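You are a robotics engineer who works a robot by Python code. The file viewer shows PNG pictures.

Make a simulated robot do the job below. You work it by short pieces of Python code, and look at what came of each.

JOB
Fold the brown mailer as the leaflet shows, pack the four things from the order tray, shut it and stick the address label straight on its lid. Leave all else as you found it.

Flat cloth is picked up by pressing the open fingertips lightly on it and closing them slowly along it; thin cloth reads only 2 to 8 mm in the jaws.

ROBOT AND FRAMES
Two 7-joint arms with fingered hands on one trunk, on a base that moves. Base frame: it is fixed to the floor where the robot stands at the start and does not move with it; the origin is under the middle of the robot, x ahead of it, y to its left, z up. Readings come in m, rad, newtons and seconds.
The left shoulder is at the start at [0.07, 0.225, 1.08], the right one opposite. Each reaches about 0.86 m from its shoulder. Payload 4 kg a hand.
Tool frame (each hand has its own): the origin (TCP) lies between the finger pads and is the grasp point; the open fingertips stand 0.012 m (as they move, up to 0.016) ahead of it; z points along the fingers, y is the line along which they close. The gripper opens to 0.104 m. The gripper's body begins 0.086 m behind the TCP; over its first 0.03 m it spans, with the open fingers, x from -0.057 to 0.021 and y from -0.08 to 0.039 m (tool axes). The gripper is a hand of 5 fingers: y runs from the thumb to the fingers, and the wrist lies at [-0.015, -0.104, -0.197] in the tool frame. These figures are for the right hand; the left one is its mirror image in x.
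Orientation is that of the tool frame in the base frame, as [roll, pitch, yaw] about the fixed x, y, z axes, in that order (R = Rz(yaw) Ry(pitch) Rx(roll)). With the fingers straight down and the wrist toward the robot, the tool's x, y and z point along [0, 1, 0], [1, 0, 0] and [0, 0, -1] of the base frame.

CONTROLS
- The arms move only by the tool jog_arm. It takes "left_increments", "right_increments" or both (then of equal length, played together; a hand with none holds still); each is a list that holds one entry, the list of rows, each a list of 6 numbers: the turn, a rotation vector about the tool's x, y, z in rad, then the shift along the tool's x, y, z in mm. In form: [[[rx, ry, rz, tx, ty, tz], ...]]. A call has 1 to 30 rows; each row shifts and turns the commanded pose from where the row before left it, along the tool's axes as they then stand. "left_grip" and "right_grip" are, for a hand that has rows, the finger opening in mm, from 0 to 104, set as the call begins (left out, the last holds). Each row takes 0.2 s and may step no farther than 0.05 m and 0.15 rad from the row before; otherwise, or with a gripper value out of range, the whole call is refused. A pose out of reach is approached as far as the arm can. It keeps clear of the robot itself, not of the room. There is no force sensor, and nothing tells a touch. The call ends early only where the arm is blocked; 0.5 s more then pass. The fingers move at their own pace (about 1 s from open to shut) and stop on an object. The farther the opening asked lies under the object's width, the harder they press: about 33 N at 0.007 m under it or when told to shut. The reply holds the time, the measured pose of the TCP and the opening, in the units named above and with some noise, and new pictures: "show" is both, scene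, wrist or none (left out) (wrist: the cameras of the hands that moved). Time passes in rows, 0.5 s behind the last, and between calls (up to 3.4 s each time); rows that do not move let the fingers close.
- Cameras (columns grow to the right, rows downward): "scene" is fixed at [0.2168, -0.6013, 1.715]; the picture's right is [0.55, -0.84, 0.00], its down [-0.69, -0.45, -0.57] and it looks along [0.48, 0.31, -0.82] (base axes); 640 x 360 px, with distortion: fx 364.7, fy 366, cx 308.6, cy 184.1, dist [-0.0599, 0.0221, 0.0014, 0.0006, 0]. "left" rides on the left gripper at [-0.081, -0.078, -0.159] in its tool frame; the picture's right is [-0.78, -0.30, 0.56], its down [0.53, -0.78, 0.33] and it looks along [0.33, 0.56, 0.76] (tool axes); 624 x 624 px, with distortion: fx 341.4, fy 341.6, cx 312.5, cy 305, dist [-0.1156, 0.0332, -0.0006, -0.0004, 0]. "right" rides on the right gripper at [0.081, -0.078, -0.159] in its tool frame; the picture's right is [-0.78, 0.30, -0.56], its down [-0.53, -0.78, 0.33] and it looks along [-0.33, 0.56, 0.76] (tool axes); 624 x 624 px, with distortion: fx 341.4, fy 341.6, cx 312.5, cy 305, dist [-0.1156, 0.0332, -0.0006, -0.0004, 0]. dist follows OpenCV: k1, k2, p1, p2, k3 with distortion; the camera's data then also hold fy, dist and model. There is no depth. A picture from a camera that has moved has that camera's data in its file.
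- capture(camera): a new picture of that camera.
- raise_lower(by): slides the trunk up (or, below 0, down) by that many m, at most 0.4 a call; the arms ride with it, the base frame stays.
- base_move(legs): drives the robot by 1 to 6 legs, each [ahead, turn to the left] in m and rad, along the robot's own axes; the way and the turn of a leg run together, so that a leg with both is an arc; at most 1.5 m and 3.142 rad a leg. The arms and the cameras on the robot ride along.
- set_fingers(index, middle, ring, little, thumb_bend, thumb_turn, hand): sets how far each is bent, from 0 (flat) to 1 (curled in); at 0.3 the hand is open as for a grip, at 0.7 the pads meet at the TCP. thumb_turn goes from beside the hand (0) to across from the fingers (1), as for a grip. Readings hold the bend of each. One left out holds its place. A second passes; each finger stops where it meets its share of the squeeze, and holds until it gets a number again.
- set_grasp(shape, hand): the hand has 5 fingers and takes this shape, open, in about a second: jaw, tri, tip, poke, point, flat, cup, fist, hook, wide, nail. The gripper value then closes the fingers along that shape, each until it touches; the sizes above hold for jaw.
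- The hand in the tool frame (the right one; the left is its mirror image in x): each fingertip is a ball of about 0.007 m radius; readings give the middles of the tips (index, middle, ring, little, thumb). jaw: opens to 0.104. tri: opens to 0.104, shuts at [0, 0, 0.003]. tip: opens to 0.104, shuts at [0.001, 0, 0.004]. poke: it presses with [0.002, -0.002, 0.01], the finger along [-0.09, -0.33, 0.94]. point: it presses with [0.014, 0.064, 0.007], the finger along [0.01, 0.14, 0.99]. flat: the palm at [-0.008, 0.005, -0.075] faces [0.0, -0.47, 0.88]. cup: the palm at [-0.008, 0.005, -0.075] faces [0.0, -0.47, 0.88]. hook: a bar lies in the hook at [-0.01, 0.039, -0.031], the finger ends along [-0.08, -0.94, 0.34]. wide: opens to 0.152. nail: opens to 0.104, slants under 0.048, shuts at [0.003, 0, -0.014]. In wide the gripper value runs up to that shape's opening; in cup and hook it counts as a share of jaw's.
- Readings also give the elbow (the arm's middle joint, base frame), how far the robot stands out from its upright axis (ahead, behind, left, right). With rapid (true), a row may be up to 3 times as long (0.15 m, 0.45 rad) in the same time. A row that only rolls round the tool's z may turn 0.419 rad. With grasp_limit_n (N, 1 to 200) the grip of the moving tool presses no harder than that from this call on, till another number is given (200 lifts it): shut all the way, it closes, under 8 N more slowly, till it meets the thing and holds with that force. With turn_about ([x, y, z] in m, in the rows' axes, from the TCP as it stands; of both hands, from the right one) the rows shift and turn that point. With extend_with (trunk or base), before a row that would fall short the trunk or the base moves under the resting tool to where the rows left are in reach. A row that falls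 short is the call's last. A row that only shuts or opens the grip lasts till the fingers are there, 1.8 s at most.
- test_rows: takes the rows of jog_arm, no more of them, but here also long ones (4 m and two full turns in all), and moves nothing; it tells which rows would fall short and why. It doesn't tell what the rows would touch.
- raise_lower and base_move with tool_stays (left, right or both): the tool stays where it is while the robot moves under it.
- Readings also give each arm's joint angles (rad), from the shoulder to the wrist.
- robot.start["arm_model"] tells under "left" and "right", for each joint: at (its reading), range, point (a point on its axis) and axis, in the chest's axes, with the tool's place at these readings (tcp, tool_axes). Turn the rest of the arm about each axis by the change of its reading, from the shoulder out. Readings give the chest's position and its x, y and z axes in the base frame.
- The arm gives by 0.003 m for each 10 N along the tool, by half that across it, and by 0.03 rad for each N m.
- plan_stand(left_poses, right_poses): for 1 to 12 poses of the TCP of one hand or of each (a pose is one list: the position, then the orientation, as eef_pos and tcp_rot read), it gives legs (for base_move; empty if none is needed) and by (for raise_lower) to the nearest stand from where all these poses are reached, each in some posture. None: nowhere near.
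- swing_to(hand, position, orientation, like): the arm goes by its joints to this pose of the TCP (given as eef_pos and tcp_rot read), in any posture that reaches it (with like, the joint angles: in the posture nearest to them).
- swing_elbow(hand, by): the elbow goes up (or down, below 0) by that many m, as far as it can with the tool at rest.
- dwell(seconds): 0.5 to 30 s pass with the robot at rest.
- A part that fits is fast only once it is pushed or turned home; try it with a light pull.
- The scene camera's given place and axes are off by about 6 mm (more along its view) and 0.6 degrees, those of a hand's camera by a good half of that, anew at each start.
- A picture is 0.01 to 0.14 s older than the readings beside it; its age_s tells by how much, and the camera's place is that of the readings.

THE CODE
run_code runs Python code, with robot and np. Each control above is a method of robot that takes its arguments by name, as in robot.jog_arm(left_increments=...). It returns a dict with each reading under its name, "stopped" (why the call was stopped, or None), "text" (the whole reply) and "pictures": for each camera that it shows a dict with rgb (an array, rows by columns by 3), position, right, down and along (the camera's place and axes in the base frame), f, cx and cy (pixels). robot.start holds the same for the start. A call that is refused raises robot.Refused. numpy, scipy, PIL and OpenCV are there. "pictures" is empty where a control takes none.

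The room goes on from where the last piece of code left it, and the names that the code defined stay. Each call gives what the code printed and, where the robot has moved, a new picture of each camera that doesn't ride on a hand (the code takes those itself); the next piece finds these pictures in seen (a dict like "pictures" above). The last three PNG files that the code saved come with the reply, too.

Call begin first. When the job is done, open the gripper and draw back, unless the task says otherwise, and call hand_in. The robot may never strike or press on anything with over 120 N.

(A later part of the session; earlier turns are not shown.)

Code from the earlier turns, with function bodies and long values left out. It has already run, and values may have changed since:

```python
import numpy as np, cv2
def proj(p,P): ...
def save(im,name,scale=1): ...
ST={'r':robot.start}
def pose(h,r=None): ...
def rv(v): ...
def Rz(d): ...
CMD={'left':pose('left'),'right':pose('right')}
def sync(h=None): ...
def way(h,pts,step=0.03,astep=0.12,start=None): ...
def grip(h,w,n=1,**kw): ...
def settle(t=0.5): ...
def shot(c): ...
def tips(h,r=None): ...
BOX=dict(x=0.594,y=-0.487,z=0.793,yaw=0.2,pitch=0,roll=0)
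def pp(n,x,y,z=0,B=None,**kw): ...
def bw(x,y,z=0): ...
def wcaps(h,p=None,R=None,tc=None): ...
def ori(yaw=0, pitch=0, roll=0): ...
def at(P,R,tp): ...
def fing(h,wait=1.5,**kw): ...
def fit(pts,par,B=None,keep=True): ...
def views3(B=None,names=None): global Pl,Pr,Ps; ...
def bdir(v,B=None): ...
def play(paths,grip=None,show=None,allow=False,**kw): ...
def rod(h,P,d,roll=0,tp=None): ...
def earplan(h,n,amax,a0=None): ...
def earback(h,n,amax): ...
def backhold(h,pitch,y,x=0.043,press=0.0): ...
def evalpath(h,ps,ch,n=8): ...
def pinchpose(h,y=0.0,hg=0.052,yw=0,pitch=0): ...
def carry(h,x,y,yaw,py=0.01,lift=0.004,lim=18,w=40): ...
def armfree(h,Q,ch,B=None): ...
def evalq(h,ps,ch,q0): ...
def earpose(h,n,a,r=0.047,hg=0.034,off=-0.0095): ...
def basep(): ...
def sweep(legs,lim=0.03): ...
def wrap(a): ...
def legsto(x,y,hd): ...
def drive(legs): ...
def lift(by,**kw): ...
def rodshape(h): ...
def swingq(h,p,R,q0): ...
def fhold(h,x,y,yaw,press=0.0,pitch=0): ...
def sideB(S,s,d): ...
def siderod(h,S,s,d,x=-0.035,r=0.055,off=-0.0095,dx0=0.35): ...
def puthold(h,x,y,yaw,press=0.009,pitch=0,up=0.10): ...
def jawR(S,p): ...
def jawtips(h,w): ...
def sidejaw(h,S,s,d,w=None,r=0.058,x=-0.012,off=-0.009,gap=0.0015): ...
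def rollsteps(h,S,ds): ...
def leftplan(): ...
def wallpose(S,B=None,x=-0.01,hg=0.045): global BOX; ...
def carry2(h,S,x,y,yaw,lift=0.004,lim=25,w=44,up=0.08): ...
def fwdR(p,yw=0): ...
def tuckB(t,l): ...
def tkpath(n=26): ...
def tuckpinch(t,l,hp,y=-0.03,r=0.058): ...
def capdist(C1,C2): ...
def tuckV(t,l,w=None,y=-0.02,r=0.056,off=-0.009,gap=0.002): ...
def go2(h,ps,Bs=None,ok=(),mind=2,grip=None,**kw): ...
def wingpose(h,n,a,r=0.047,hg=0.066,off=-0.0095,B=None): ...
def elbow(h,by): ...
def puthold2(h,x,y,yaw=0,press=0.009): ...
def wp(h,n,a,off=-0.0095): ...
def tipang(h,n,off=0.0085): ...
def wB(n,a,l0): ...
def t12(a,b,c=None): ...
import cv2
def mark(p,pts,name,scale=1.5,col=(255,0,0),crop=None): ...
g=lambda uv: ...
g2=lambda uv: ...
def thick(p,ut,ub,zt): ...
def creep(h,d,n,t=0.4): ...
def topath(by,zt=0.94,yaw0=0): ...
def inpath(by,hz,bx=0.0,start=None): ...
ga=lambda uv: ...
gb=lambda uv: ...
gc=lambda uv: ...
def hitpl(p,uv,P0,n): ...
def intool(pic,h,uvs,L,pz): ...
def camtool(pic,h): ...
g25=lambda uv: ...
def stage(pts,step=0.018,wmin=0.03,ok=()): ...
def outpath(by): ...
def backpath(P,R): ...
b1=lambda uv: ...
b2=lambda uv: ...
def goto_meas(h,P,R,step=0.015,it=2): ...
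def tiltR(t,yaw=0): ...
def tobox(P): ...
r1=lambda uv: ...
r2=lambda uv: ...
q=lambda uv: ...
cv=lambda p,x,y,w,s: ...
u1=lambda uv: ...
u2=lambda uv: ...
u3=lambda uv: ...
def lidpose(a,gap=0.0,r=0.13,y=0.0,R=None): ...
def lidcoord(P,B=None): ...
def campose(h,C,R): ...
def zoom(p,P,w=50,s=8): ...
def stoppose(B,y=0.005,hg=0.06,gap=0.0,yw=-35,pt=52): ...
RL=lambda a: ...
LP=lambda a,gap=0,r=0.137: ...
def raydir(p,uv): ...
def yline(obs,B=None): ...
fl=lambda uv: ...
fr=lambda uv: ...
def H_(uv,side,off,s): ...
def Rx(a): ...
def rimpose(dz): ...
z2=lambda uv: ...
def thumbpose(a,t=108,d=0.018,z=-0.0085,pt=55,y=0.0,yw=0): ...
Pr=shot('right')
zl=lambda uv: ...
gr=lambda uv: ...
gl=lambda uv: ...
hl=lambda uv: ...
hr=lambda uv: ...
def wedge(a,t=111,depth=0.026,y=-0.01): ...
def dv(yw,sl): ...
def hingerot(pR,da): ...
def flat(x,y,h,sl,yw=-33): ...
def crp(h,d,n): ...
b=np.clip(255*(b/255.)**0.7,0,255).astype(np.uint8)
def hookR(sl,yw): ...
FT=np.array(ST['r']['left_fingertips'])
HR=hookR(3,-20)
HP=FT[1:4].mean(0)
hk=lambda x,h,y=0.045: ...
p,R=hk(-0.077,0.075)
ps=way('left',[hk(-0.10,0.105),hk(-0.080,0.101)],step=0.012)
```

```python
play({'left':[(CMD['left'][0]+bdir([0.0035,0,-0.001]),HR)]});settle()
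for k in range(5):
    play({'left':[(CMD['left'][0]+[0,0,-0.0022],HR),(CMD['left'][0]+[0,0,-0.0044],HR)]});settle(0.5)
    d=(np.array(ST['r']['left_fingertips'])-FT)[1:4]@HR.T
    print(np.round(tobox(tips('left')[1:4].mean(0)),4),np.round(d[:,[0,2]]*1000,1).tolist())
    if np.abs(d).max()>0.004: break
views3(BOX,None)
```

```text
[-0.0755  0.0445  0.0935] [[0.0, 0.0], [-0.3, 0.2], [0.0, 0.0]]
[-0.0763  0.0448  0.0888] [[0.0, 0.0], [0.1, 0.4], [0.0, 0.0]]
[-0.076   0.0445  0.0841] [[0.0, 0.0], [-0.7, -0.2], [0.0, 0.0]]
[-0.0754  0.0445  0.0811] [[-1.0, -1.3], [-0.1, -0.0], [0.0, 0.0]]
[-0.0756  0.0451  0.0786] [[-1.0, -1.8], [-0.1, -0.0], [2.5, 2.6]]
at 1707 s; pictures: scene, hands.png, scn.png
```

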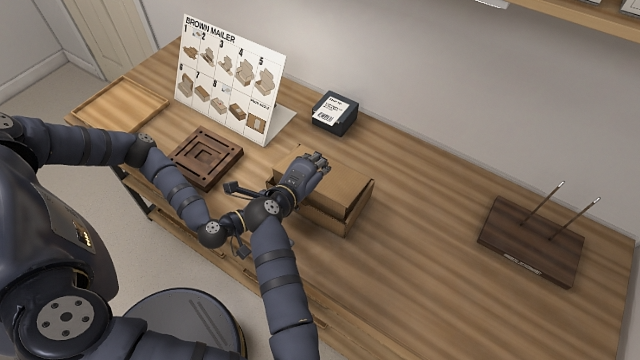

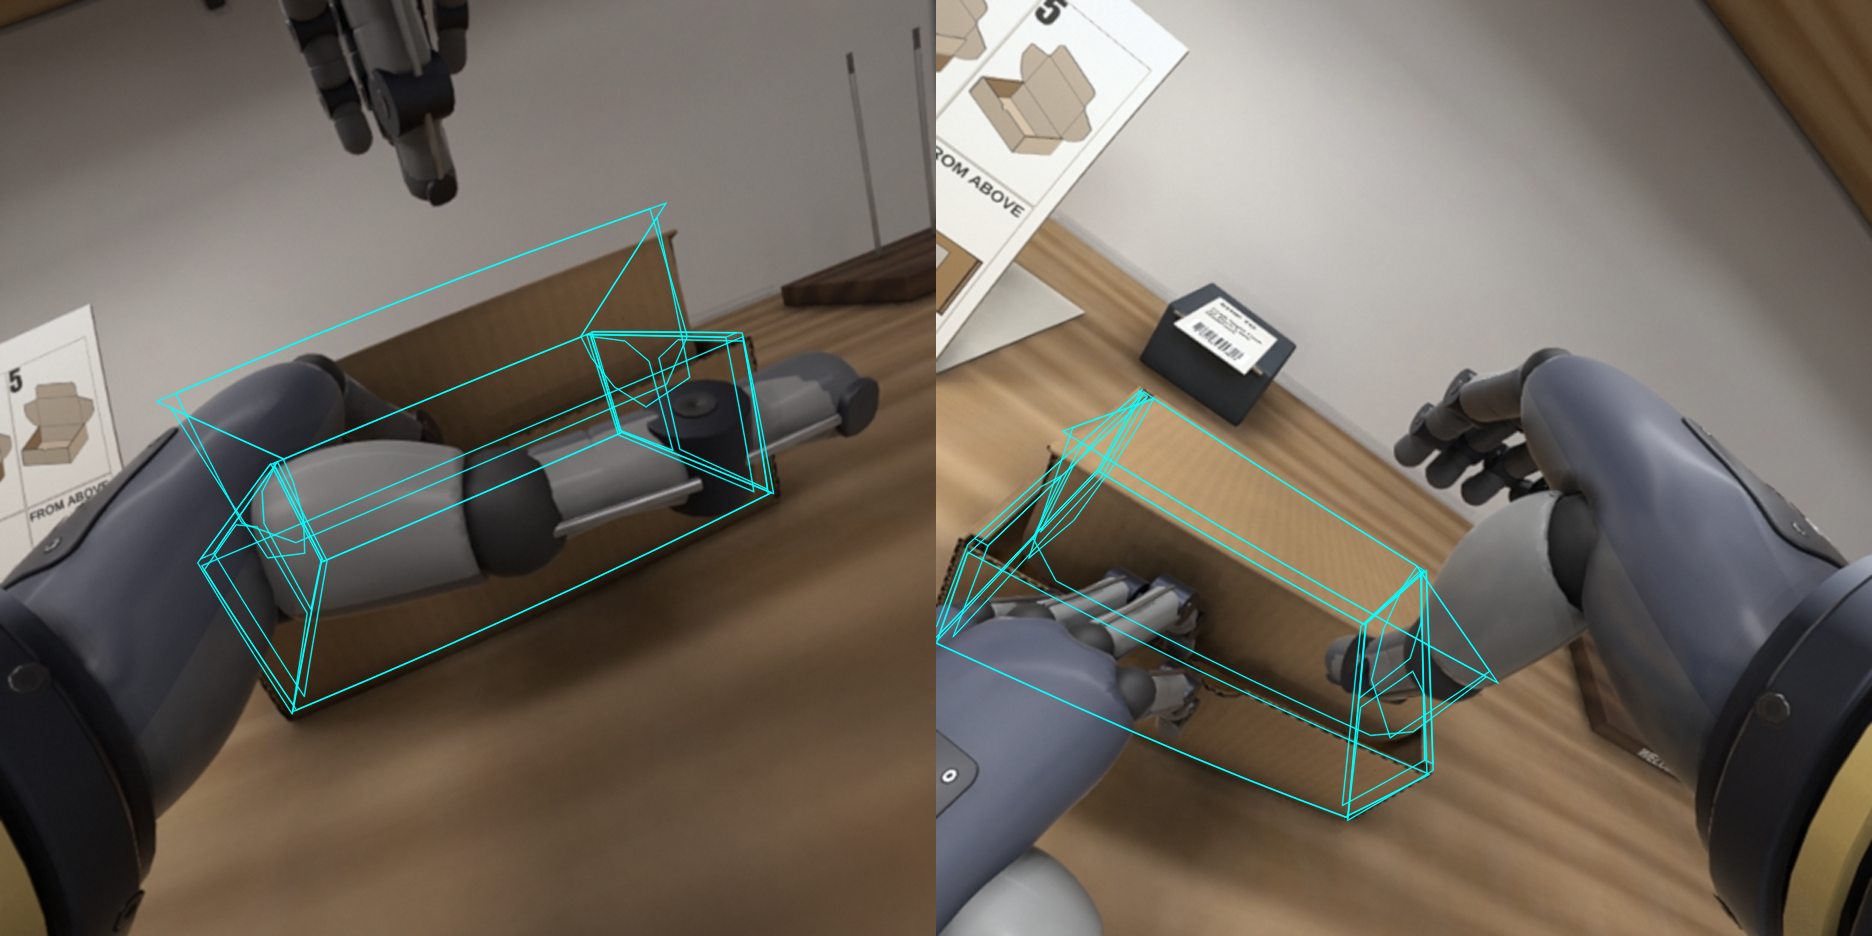

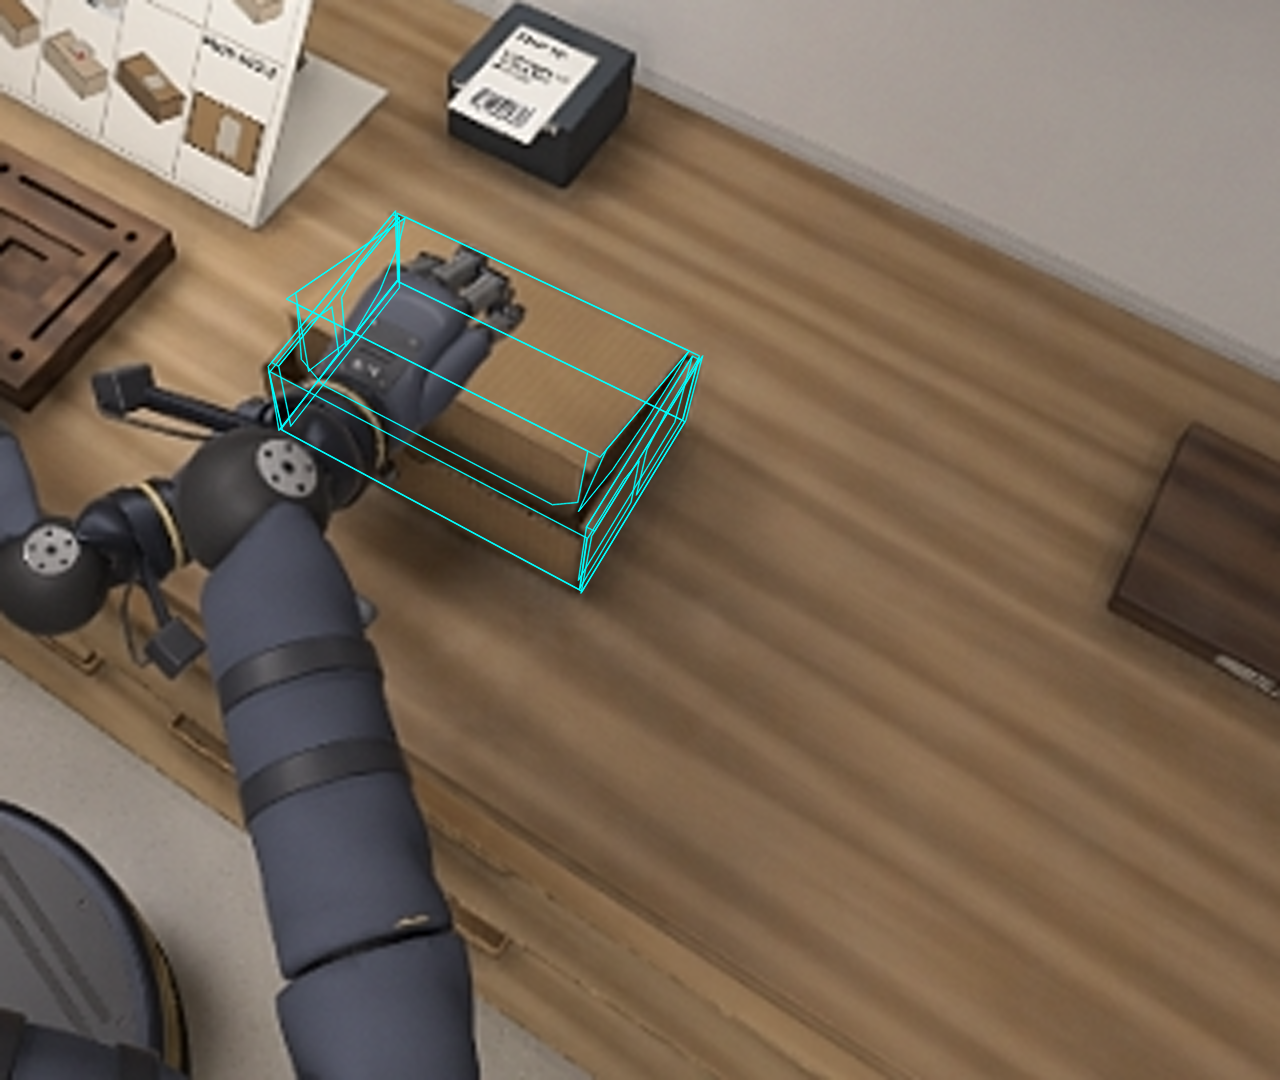

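```python
fit([('h',(676,232),'lid',(0.326,-0.1175)),('h',(1049,446),'lid',(0.326,0.1175))],['lid'],BOX,True)
a0=BOX['lid'];BOX['tuck']=112
grip('right',100,grasp_limit_n=15);settle()
print(np.round(ST['r']['right_fingertips'],4))
CMD['right']=pose('right')
tp=lambda a,z=-0.009,d=0.018,t=112,pt=45:thumbpose(a,t,d,z,pt,0.014)
q=tp(a0,-0.016)
ps=way('right',[(q[0]+[-0.012,-0.005,0.04],q[1]),q],step=0.012)
print([round(capdist(wcaps('right',*q),wcaps('left',*pose('left'))),3) for q in ps])
go2('right',ps,mind=2);settle()
print(np.round(tobox(tips('right')[4]),4),np.round(tobox(pp('tuck',0.344,0.014,-0.016,BOX)),4))
views3(BOX,None)
```

```text
{'lid': 70.3} res [6.8 3.8]
[[ 0.0059  0.0549  0.0038]
 [-0.0113  0.0567  0.0038]
 [-0.0282  0.0566  0.0005]
 [-0.0429  0.0561 -0.0183]
 [ 0.0005 -0.0576  0.0013]]
[0.042, 0.039, 0.039, 0.032, 0.025, 0.02, 0.013]
right near: {'tuck': ('t2', 8, 6), 'other': ('t2', 4, 6)}
right every row is in reach
right at [ 0.6749 -0.3038  0.9547] err mm [-0.2 -2.9 -1. ] deg [-0.2  0.2  0.1] w 0.0974
[-0.0859  0.0113  0.1202] [-0.0848  0.014   0.1203]
at 1711 s; pictures: scene, hands.png, scn.png
```

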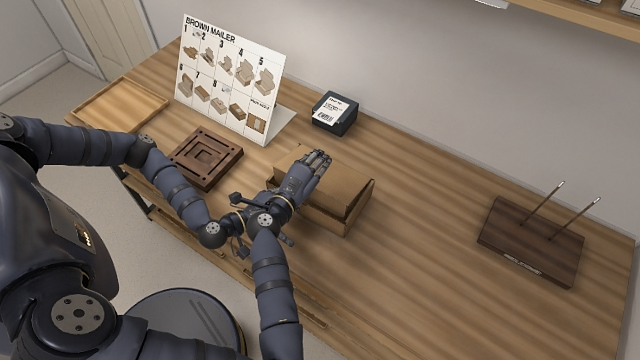

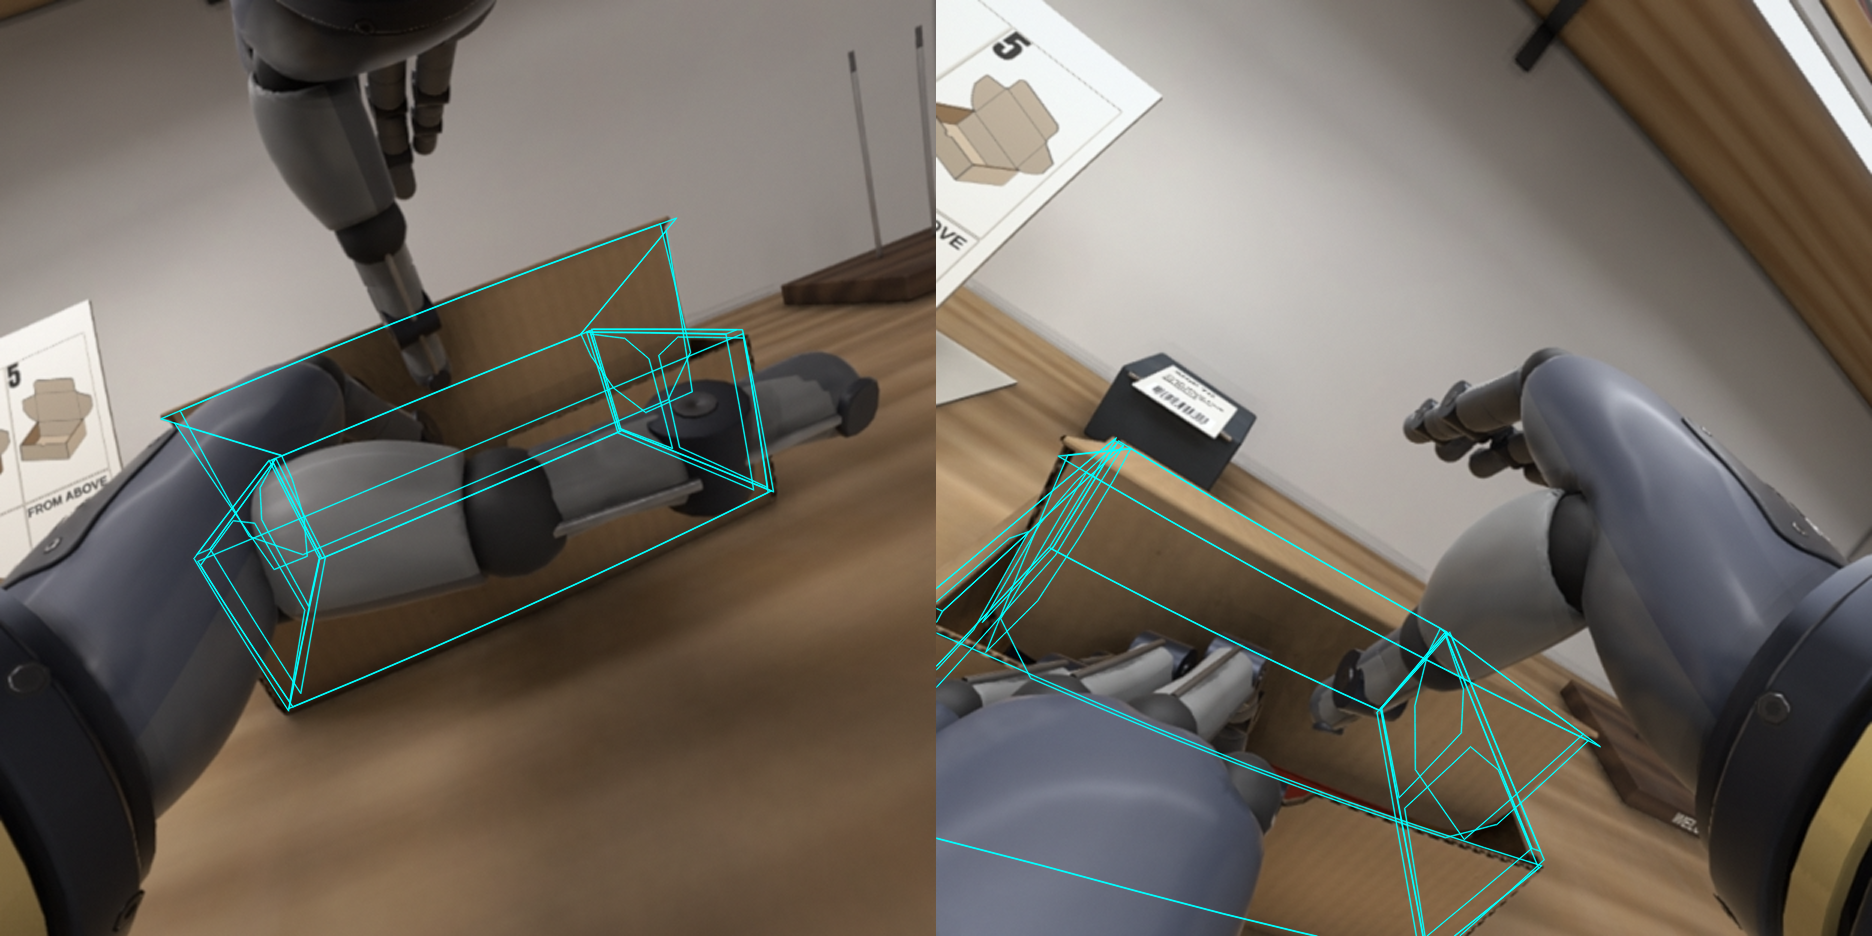

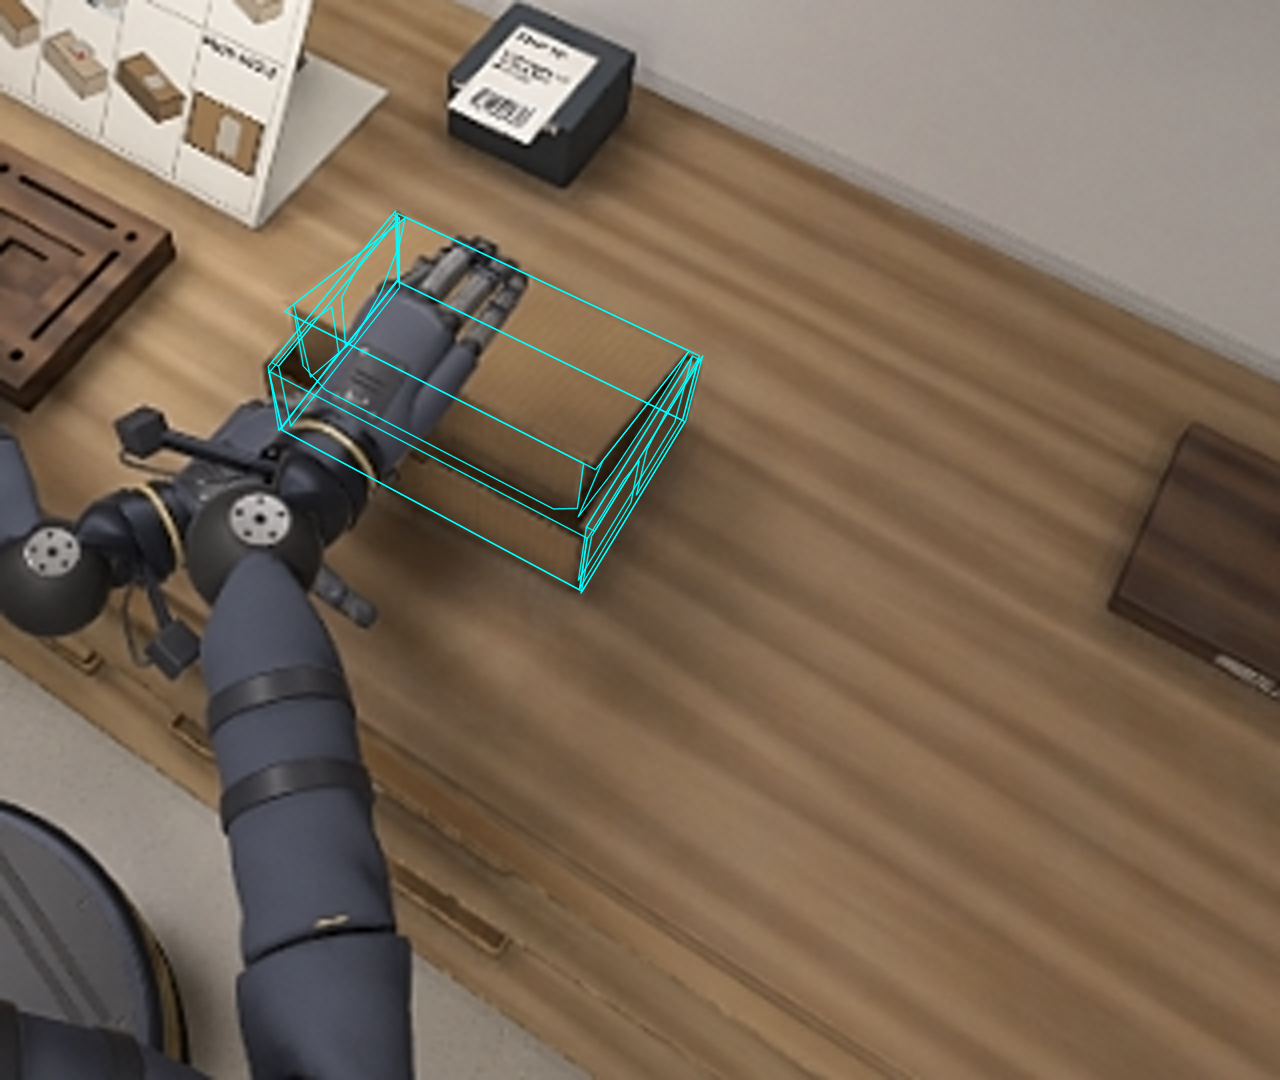

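```python
TH2=np.array(ST['r']['right_fingertips'])[4]
def pol(rho,phi,pt=45,y=0.012):
    o=tobox(pp('lid',0.1645,0,0,BOX));f=np.radians(phi)
    return at(bw(o[0]-rho*np.cos(f),y,o[2]+rho*np.sin(f)),Rz(BOX['yaw'])@ori(0,pt),TH2)
ps=[pol(0.168,12.5),pol(0.164,12.5),pol(0.161,12.8),pol(0.159,13.5),pol(0.158,14.5)]+[pol(0.1575,f) for f in np.arange(16,36.1,2)]
go2('right',ps,ok=('lid','tuck','other'));settle()
print(np.round(tobox(tips('right')[4]),4),np.round((np.array(ST['r']['left_fingertips'])-FT)[1:4]@HR.T*1000,1).tolist())
views3(dict(BOX,lid=45,tuck=118),None)
```

```text
right near: {'tuck': ('t2', -8, 5), 'other': ('t1', 5, 0), 'lid': ('t2', -8, 7)}
right every row is in reach
right at [ 0.7141 -0.3041  1.0074] err mm [-1.3 -2.  -2.8] deg [-0.3  0.4  0.1] w 0.0996
[-0.0467  0.0098  0.1728] [[-1.0, 0.4, -0.3], [0.4, 0.1, 0.1], [8.4, 3.1, 11.6]]
at 1715 s; pictures: scene, hands.png, scn.png
```

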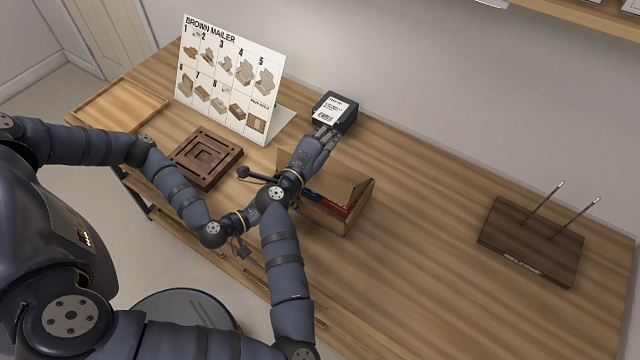

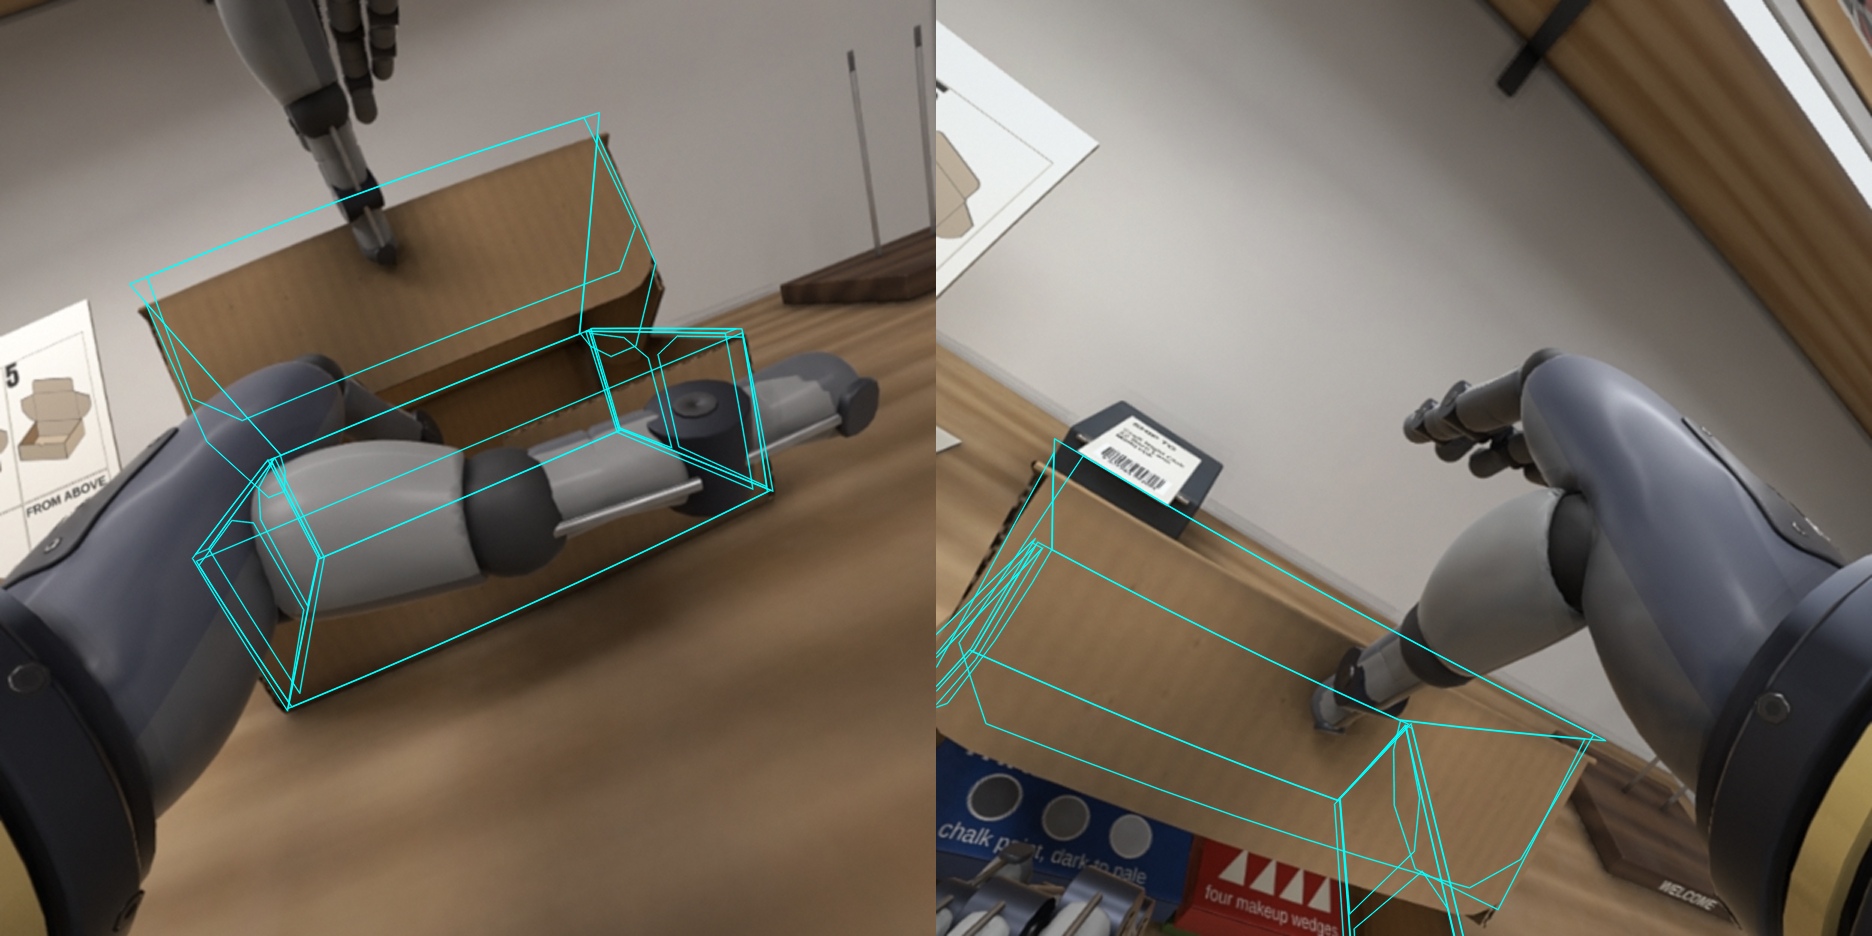

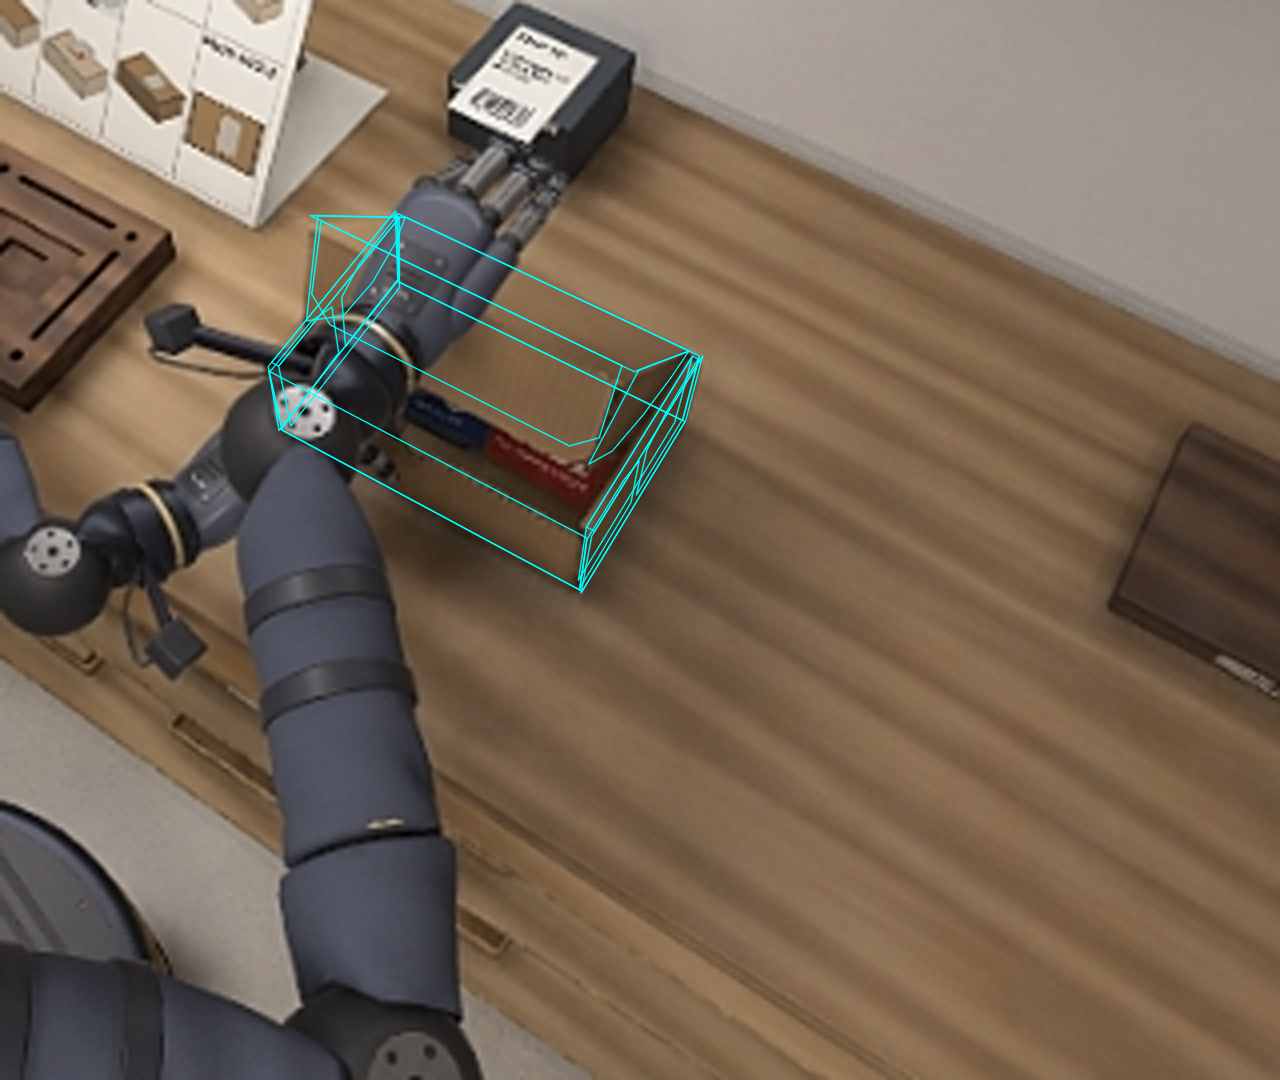

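```python
play({'left':[(CMD['left'][0]+[0,0,-0.003],HR)]});settle()
ps=[pol(0.157,f,pt=np.interp(f,[36,90],[45,50])) for f in np.arange(38,66.1,2)]
go2('right',ps,ok=('lid','tuck'));settle()
print(np.round(tobox(tips('right')[4]),4),np.round((np.array(ST['r']['left_fingertips'])-FT)[1:4]@HR.T*1000,1).tolist())
views3(dict(BOX,lid=18,tuck=118),None)
```

```text
right near: {}
right every row is in reach
[0.0107 0.0097 0.2246] [[-0.2, 2.2, -3.5], [0.2, 1.2, -1.3], [8.4, 3.1, 11.6]]
at 1720 s; pictures: scene, hands.png, scn.png
```

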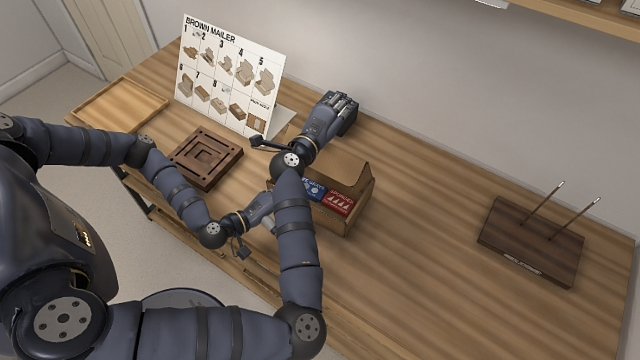

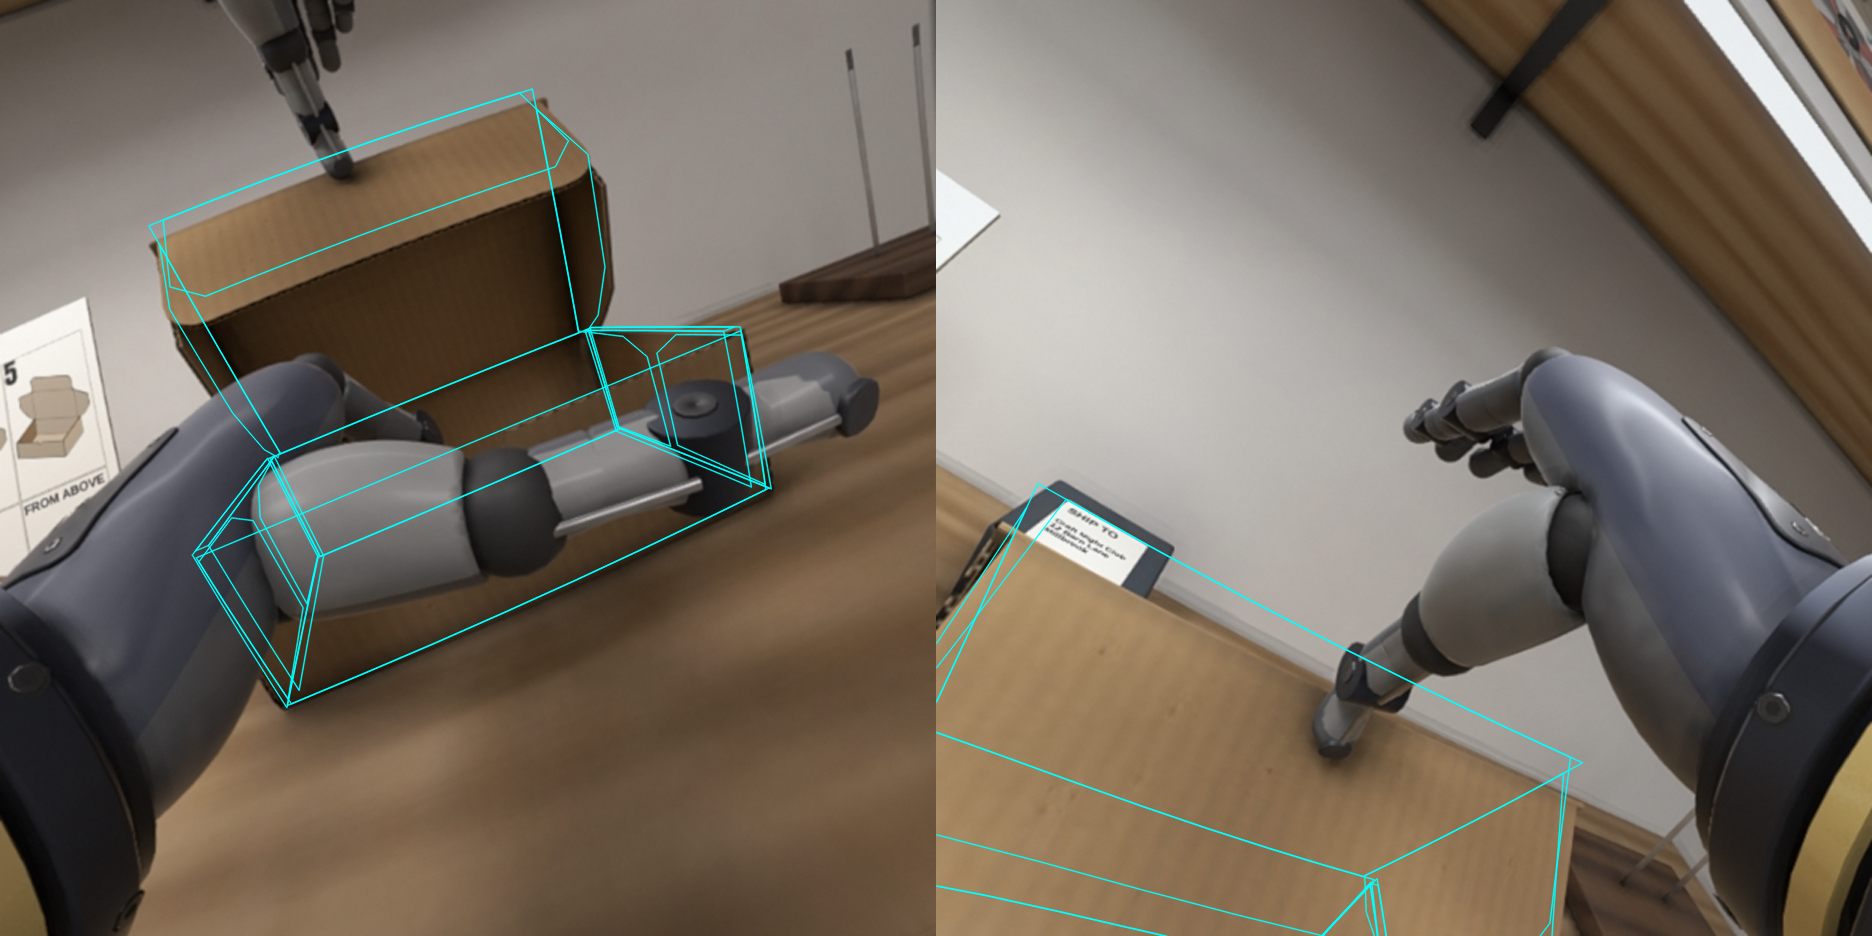

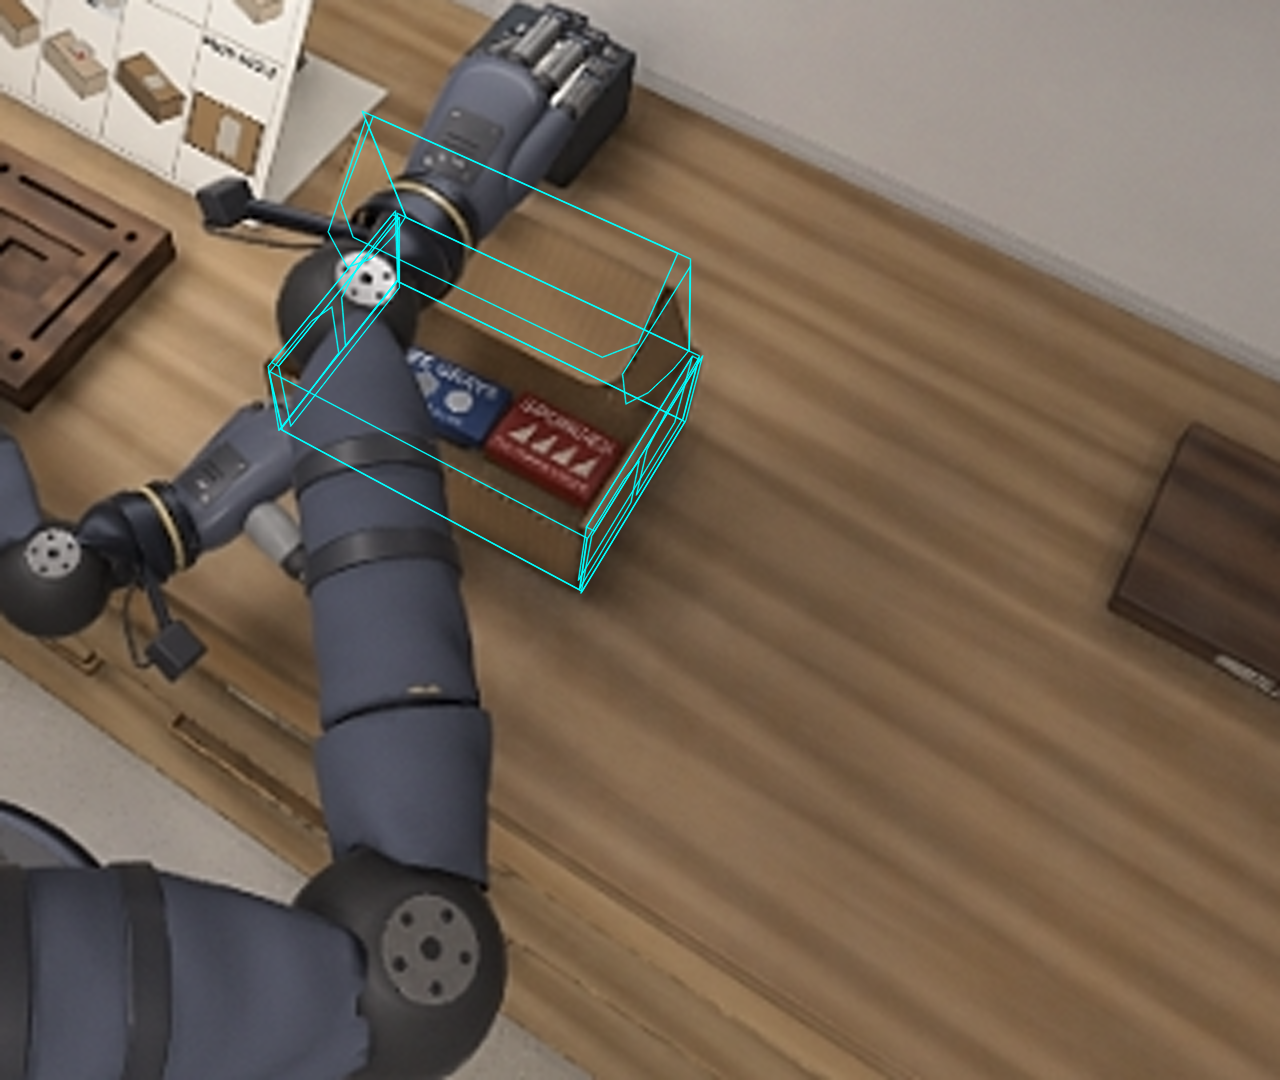

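```python
ps=[pol(0.1545,66.5,47.5)]+[pol(np.interp(f,[66,76],[0.154,0.152]),f,pt=np.interp(f,[66,90],[47,32])) for f in np.arange(68,90.1,2)]
go2('right',ps,ok=('lid','tuck'));settle()
print(np.round(tobox(tips('right')[4]),4),np.round((np.array(ST['r']['left_fingertips'])-FT)[1:4]@HR.T*1000,1).tolist())
views3(dict(BOX,lid=0,tuck=118),None)
```

```text
right near: {}
right every row is in reach
right at [ 0.8479 -0.301   1.0665] err mm [-3.2 -3.2  6.9] deg [-0.6  0.5  0.3] w 0.0985
[0.0755 0.0088 0.2423] [[-1.7, 0.3, -0.3], [-0.9, -1.5, 1.2], [8.1, 4.0, 11.0]]
at 1724 s; pictures: scene, hands.png, scn.png
```

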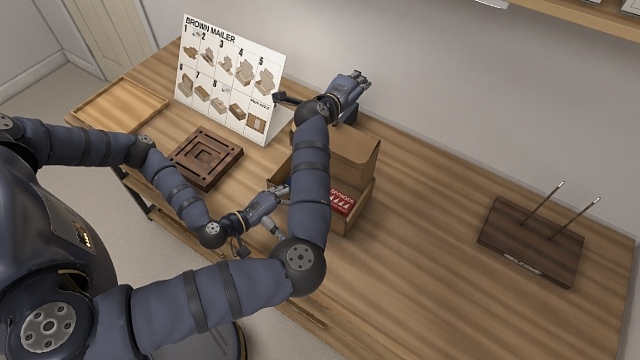

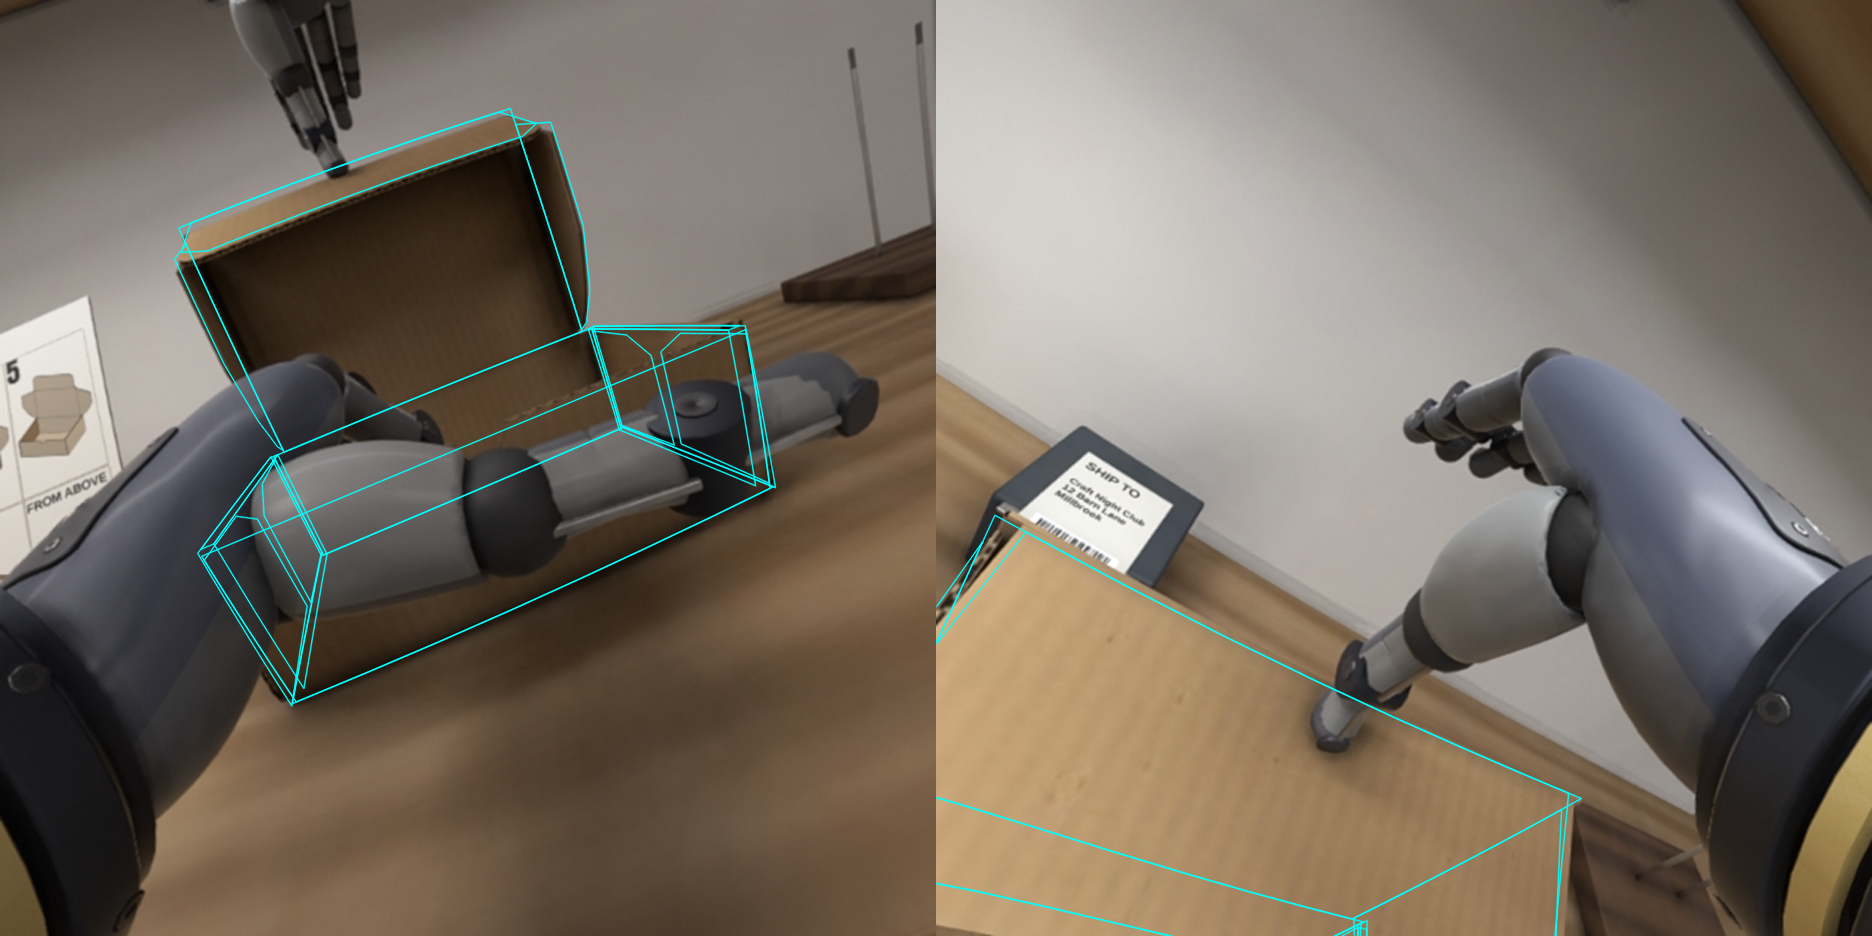

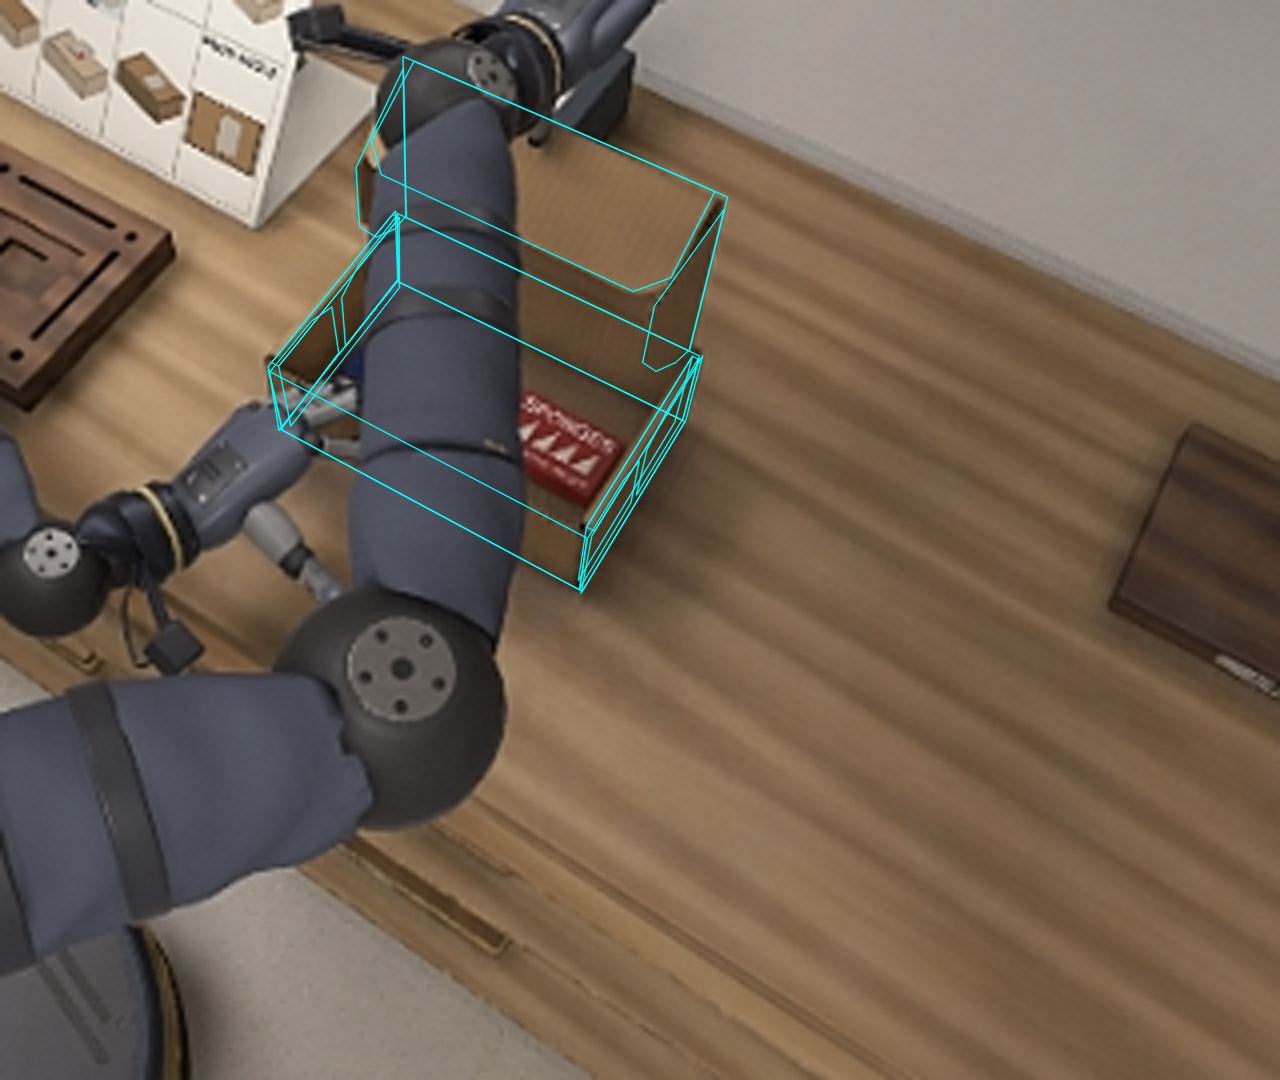

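```python
ps=[pol(0.156,89,32),pol(0.159,88,33)]+[pol(np.interp(f,[60,72,86],[0.172,0.163,0.160]),f,pt=np.interp(f,[60,88],[45,33])) for f in np.arange(86,59.9,-2)]+[pol(0.19,57,45),pol(0.21,55,45)]
go2('right',ps,ok=('lid','tuck'));settle(1.0)
views3(dict(BOX,lid=24,tuck=112),None)
```

```text
right near: {}
right every row is in reach
at 1729 s; pictures: scene, hands.png, scn.png
```

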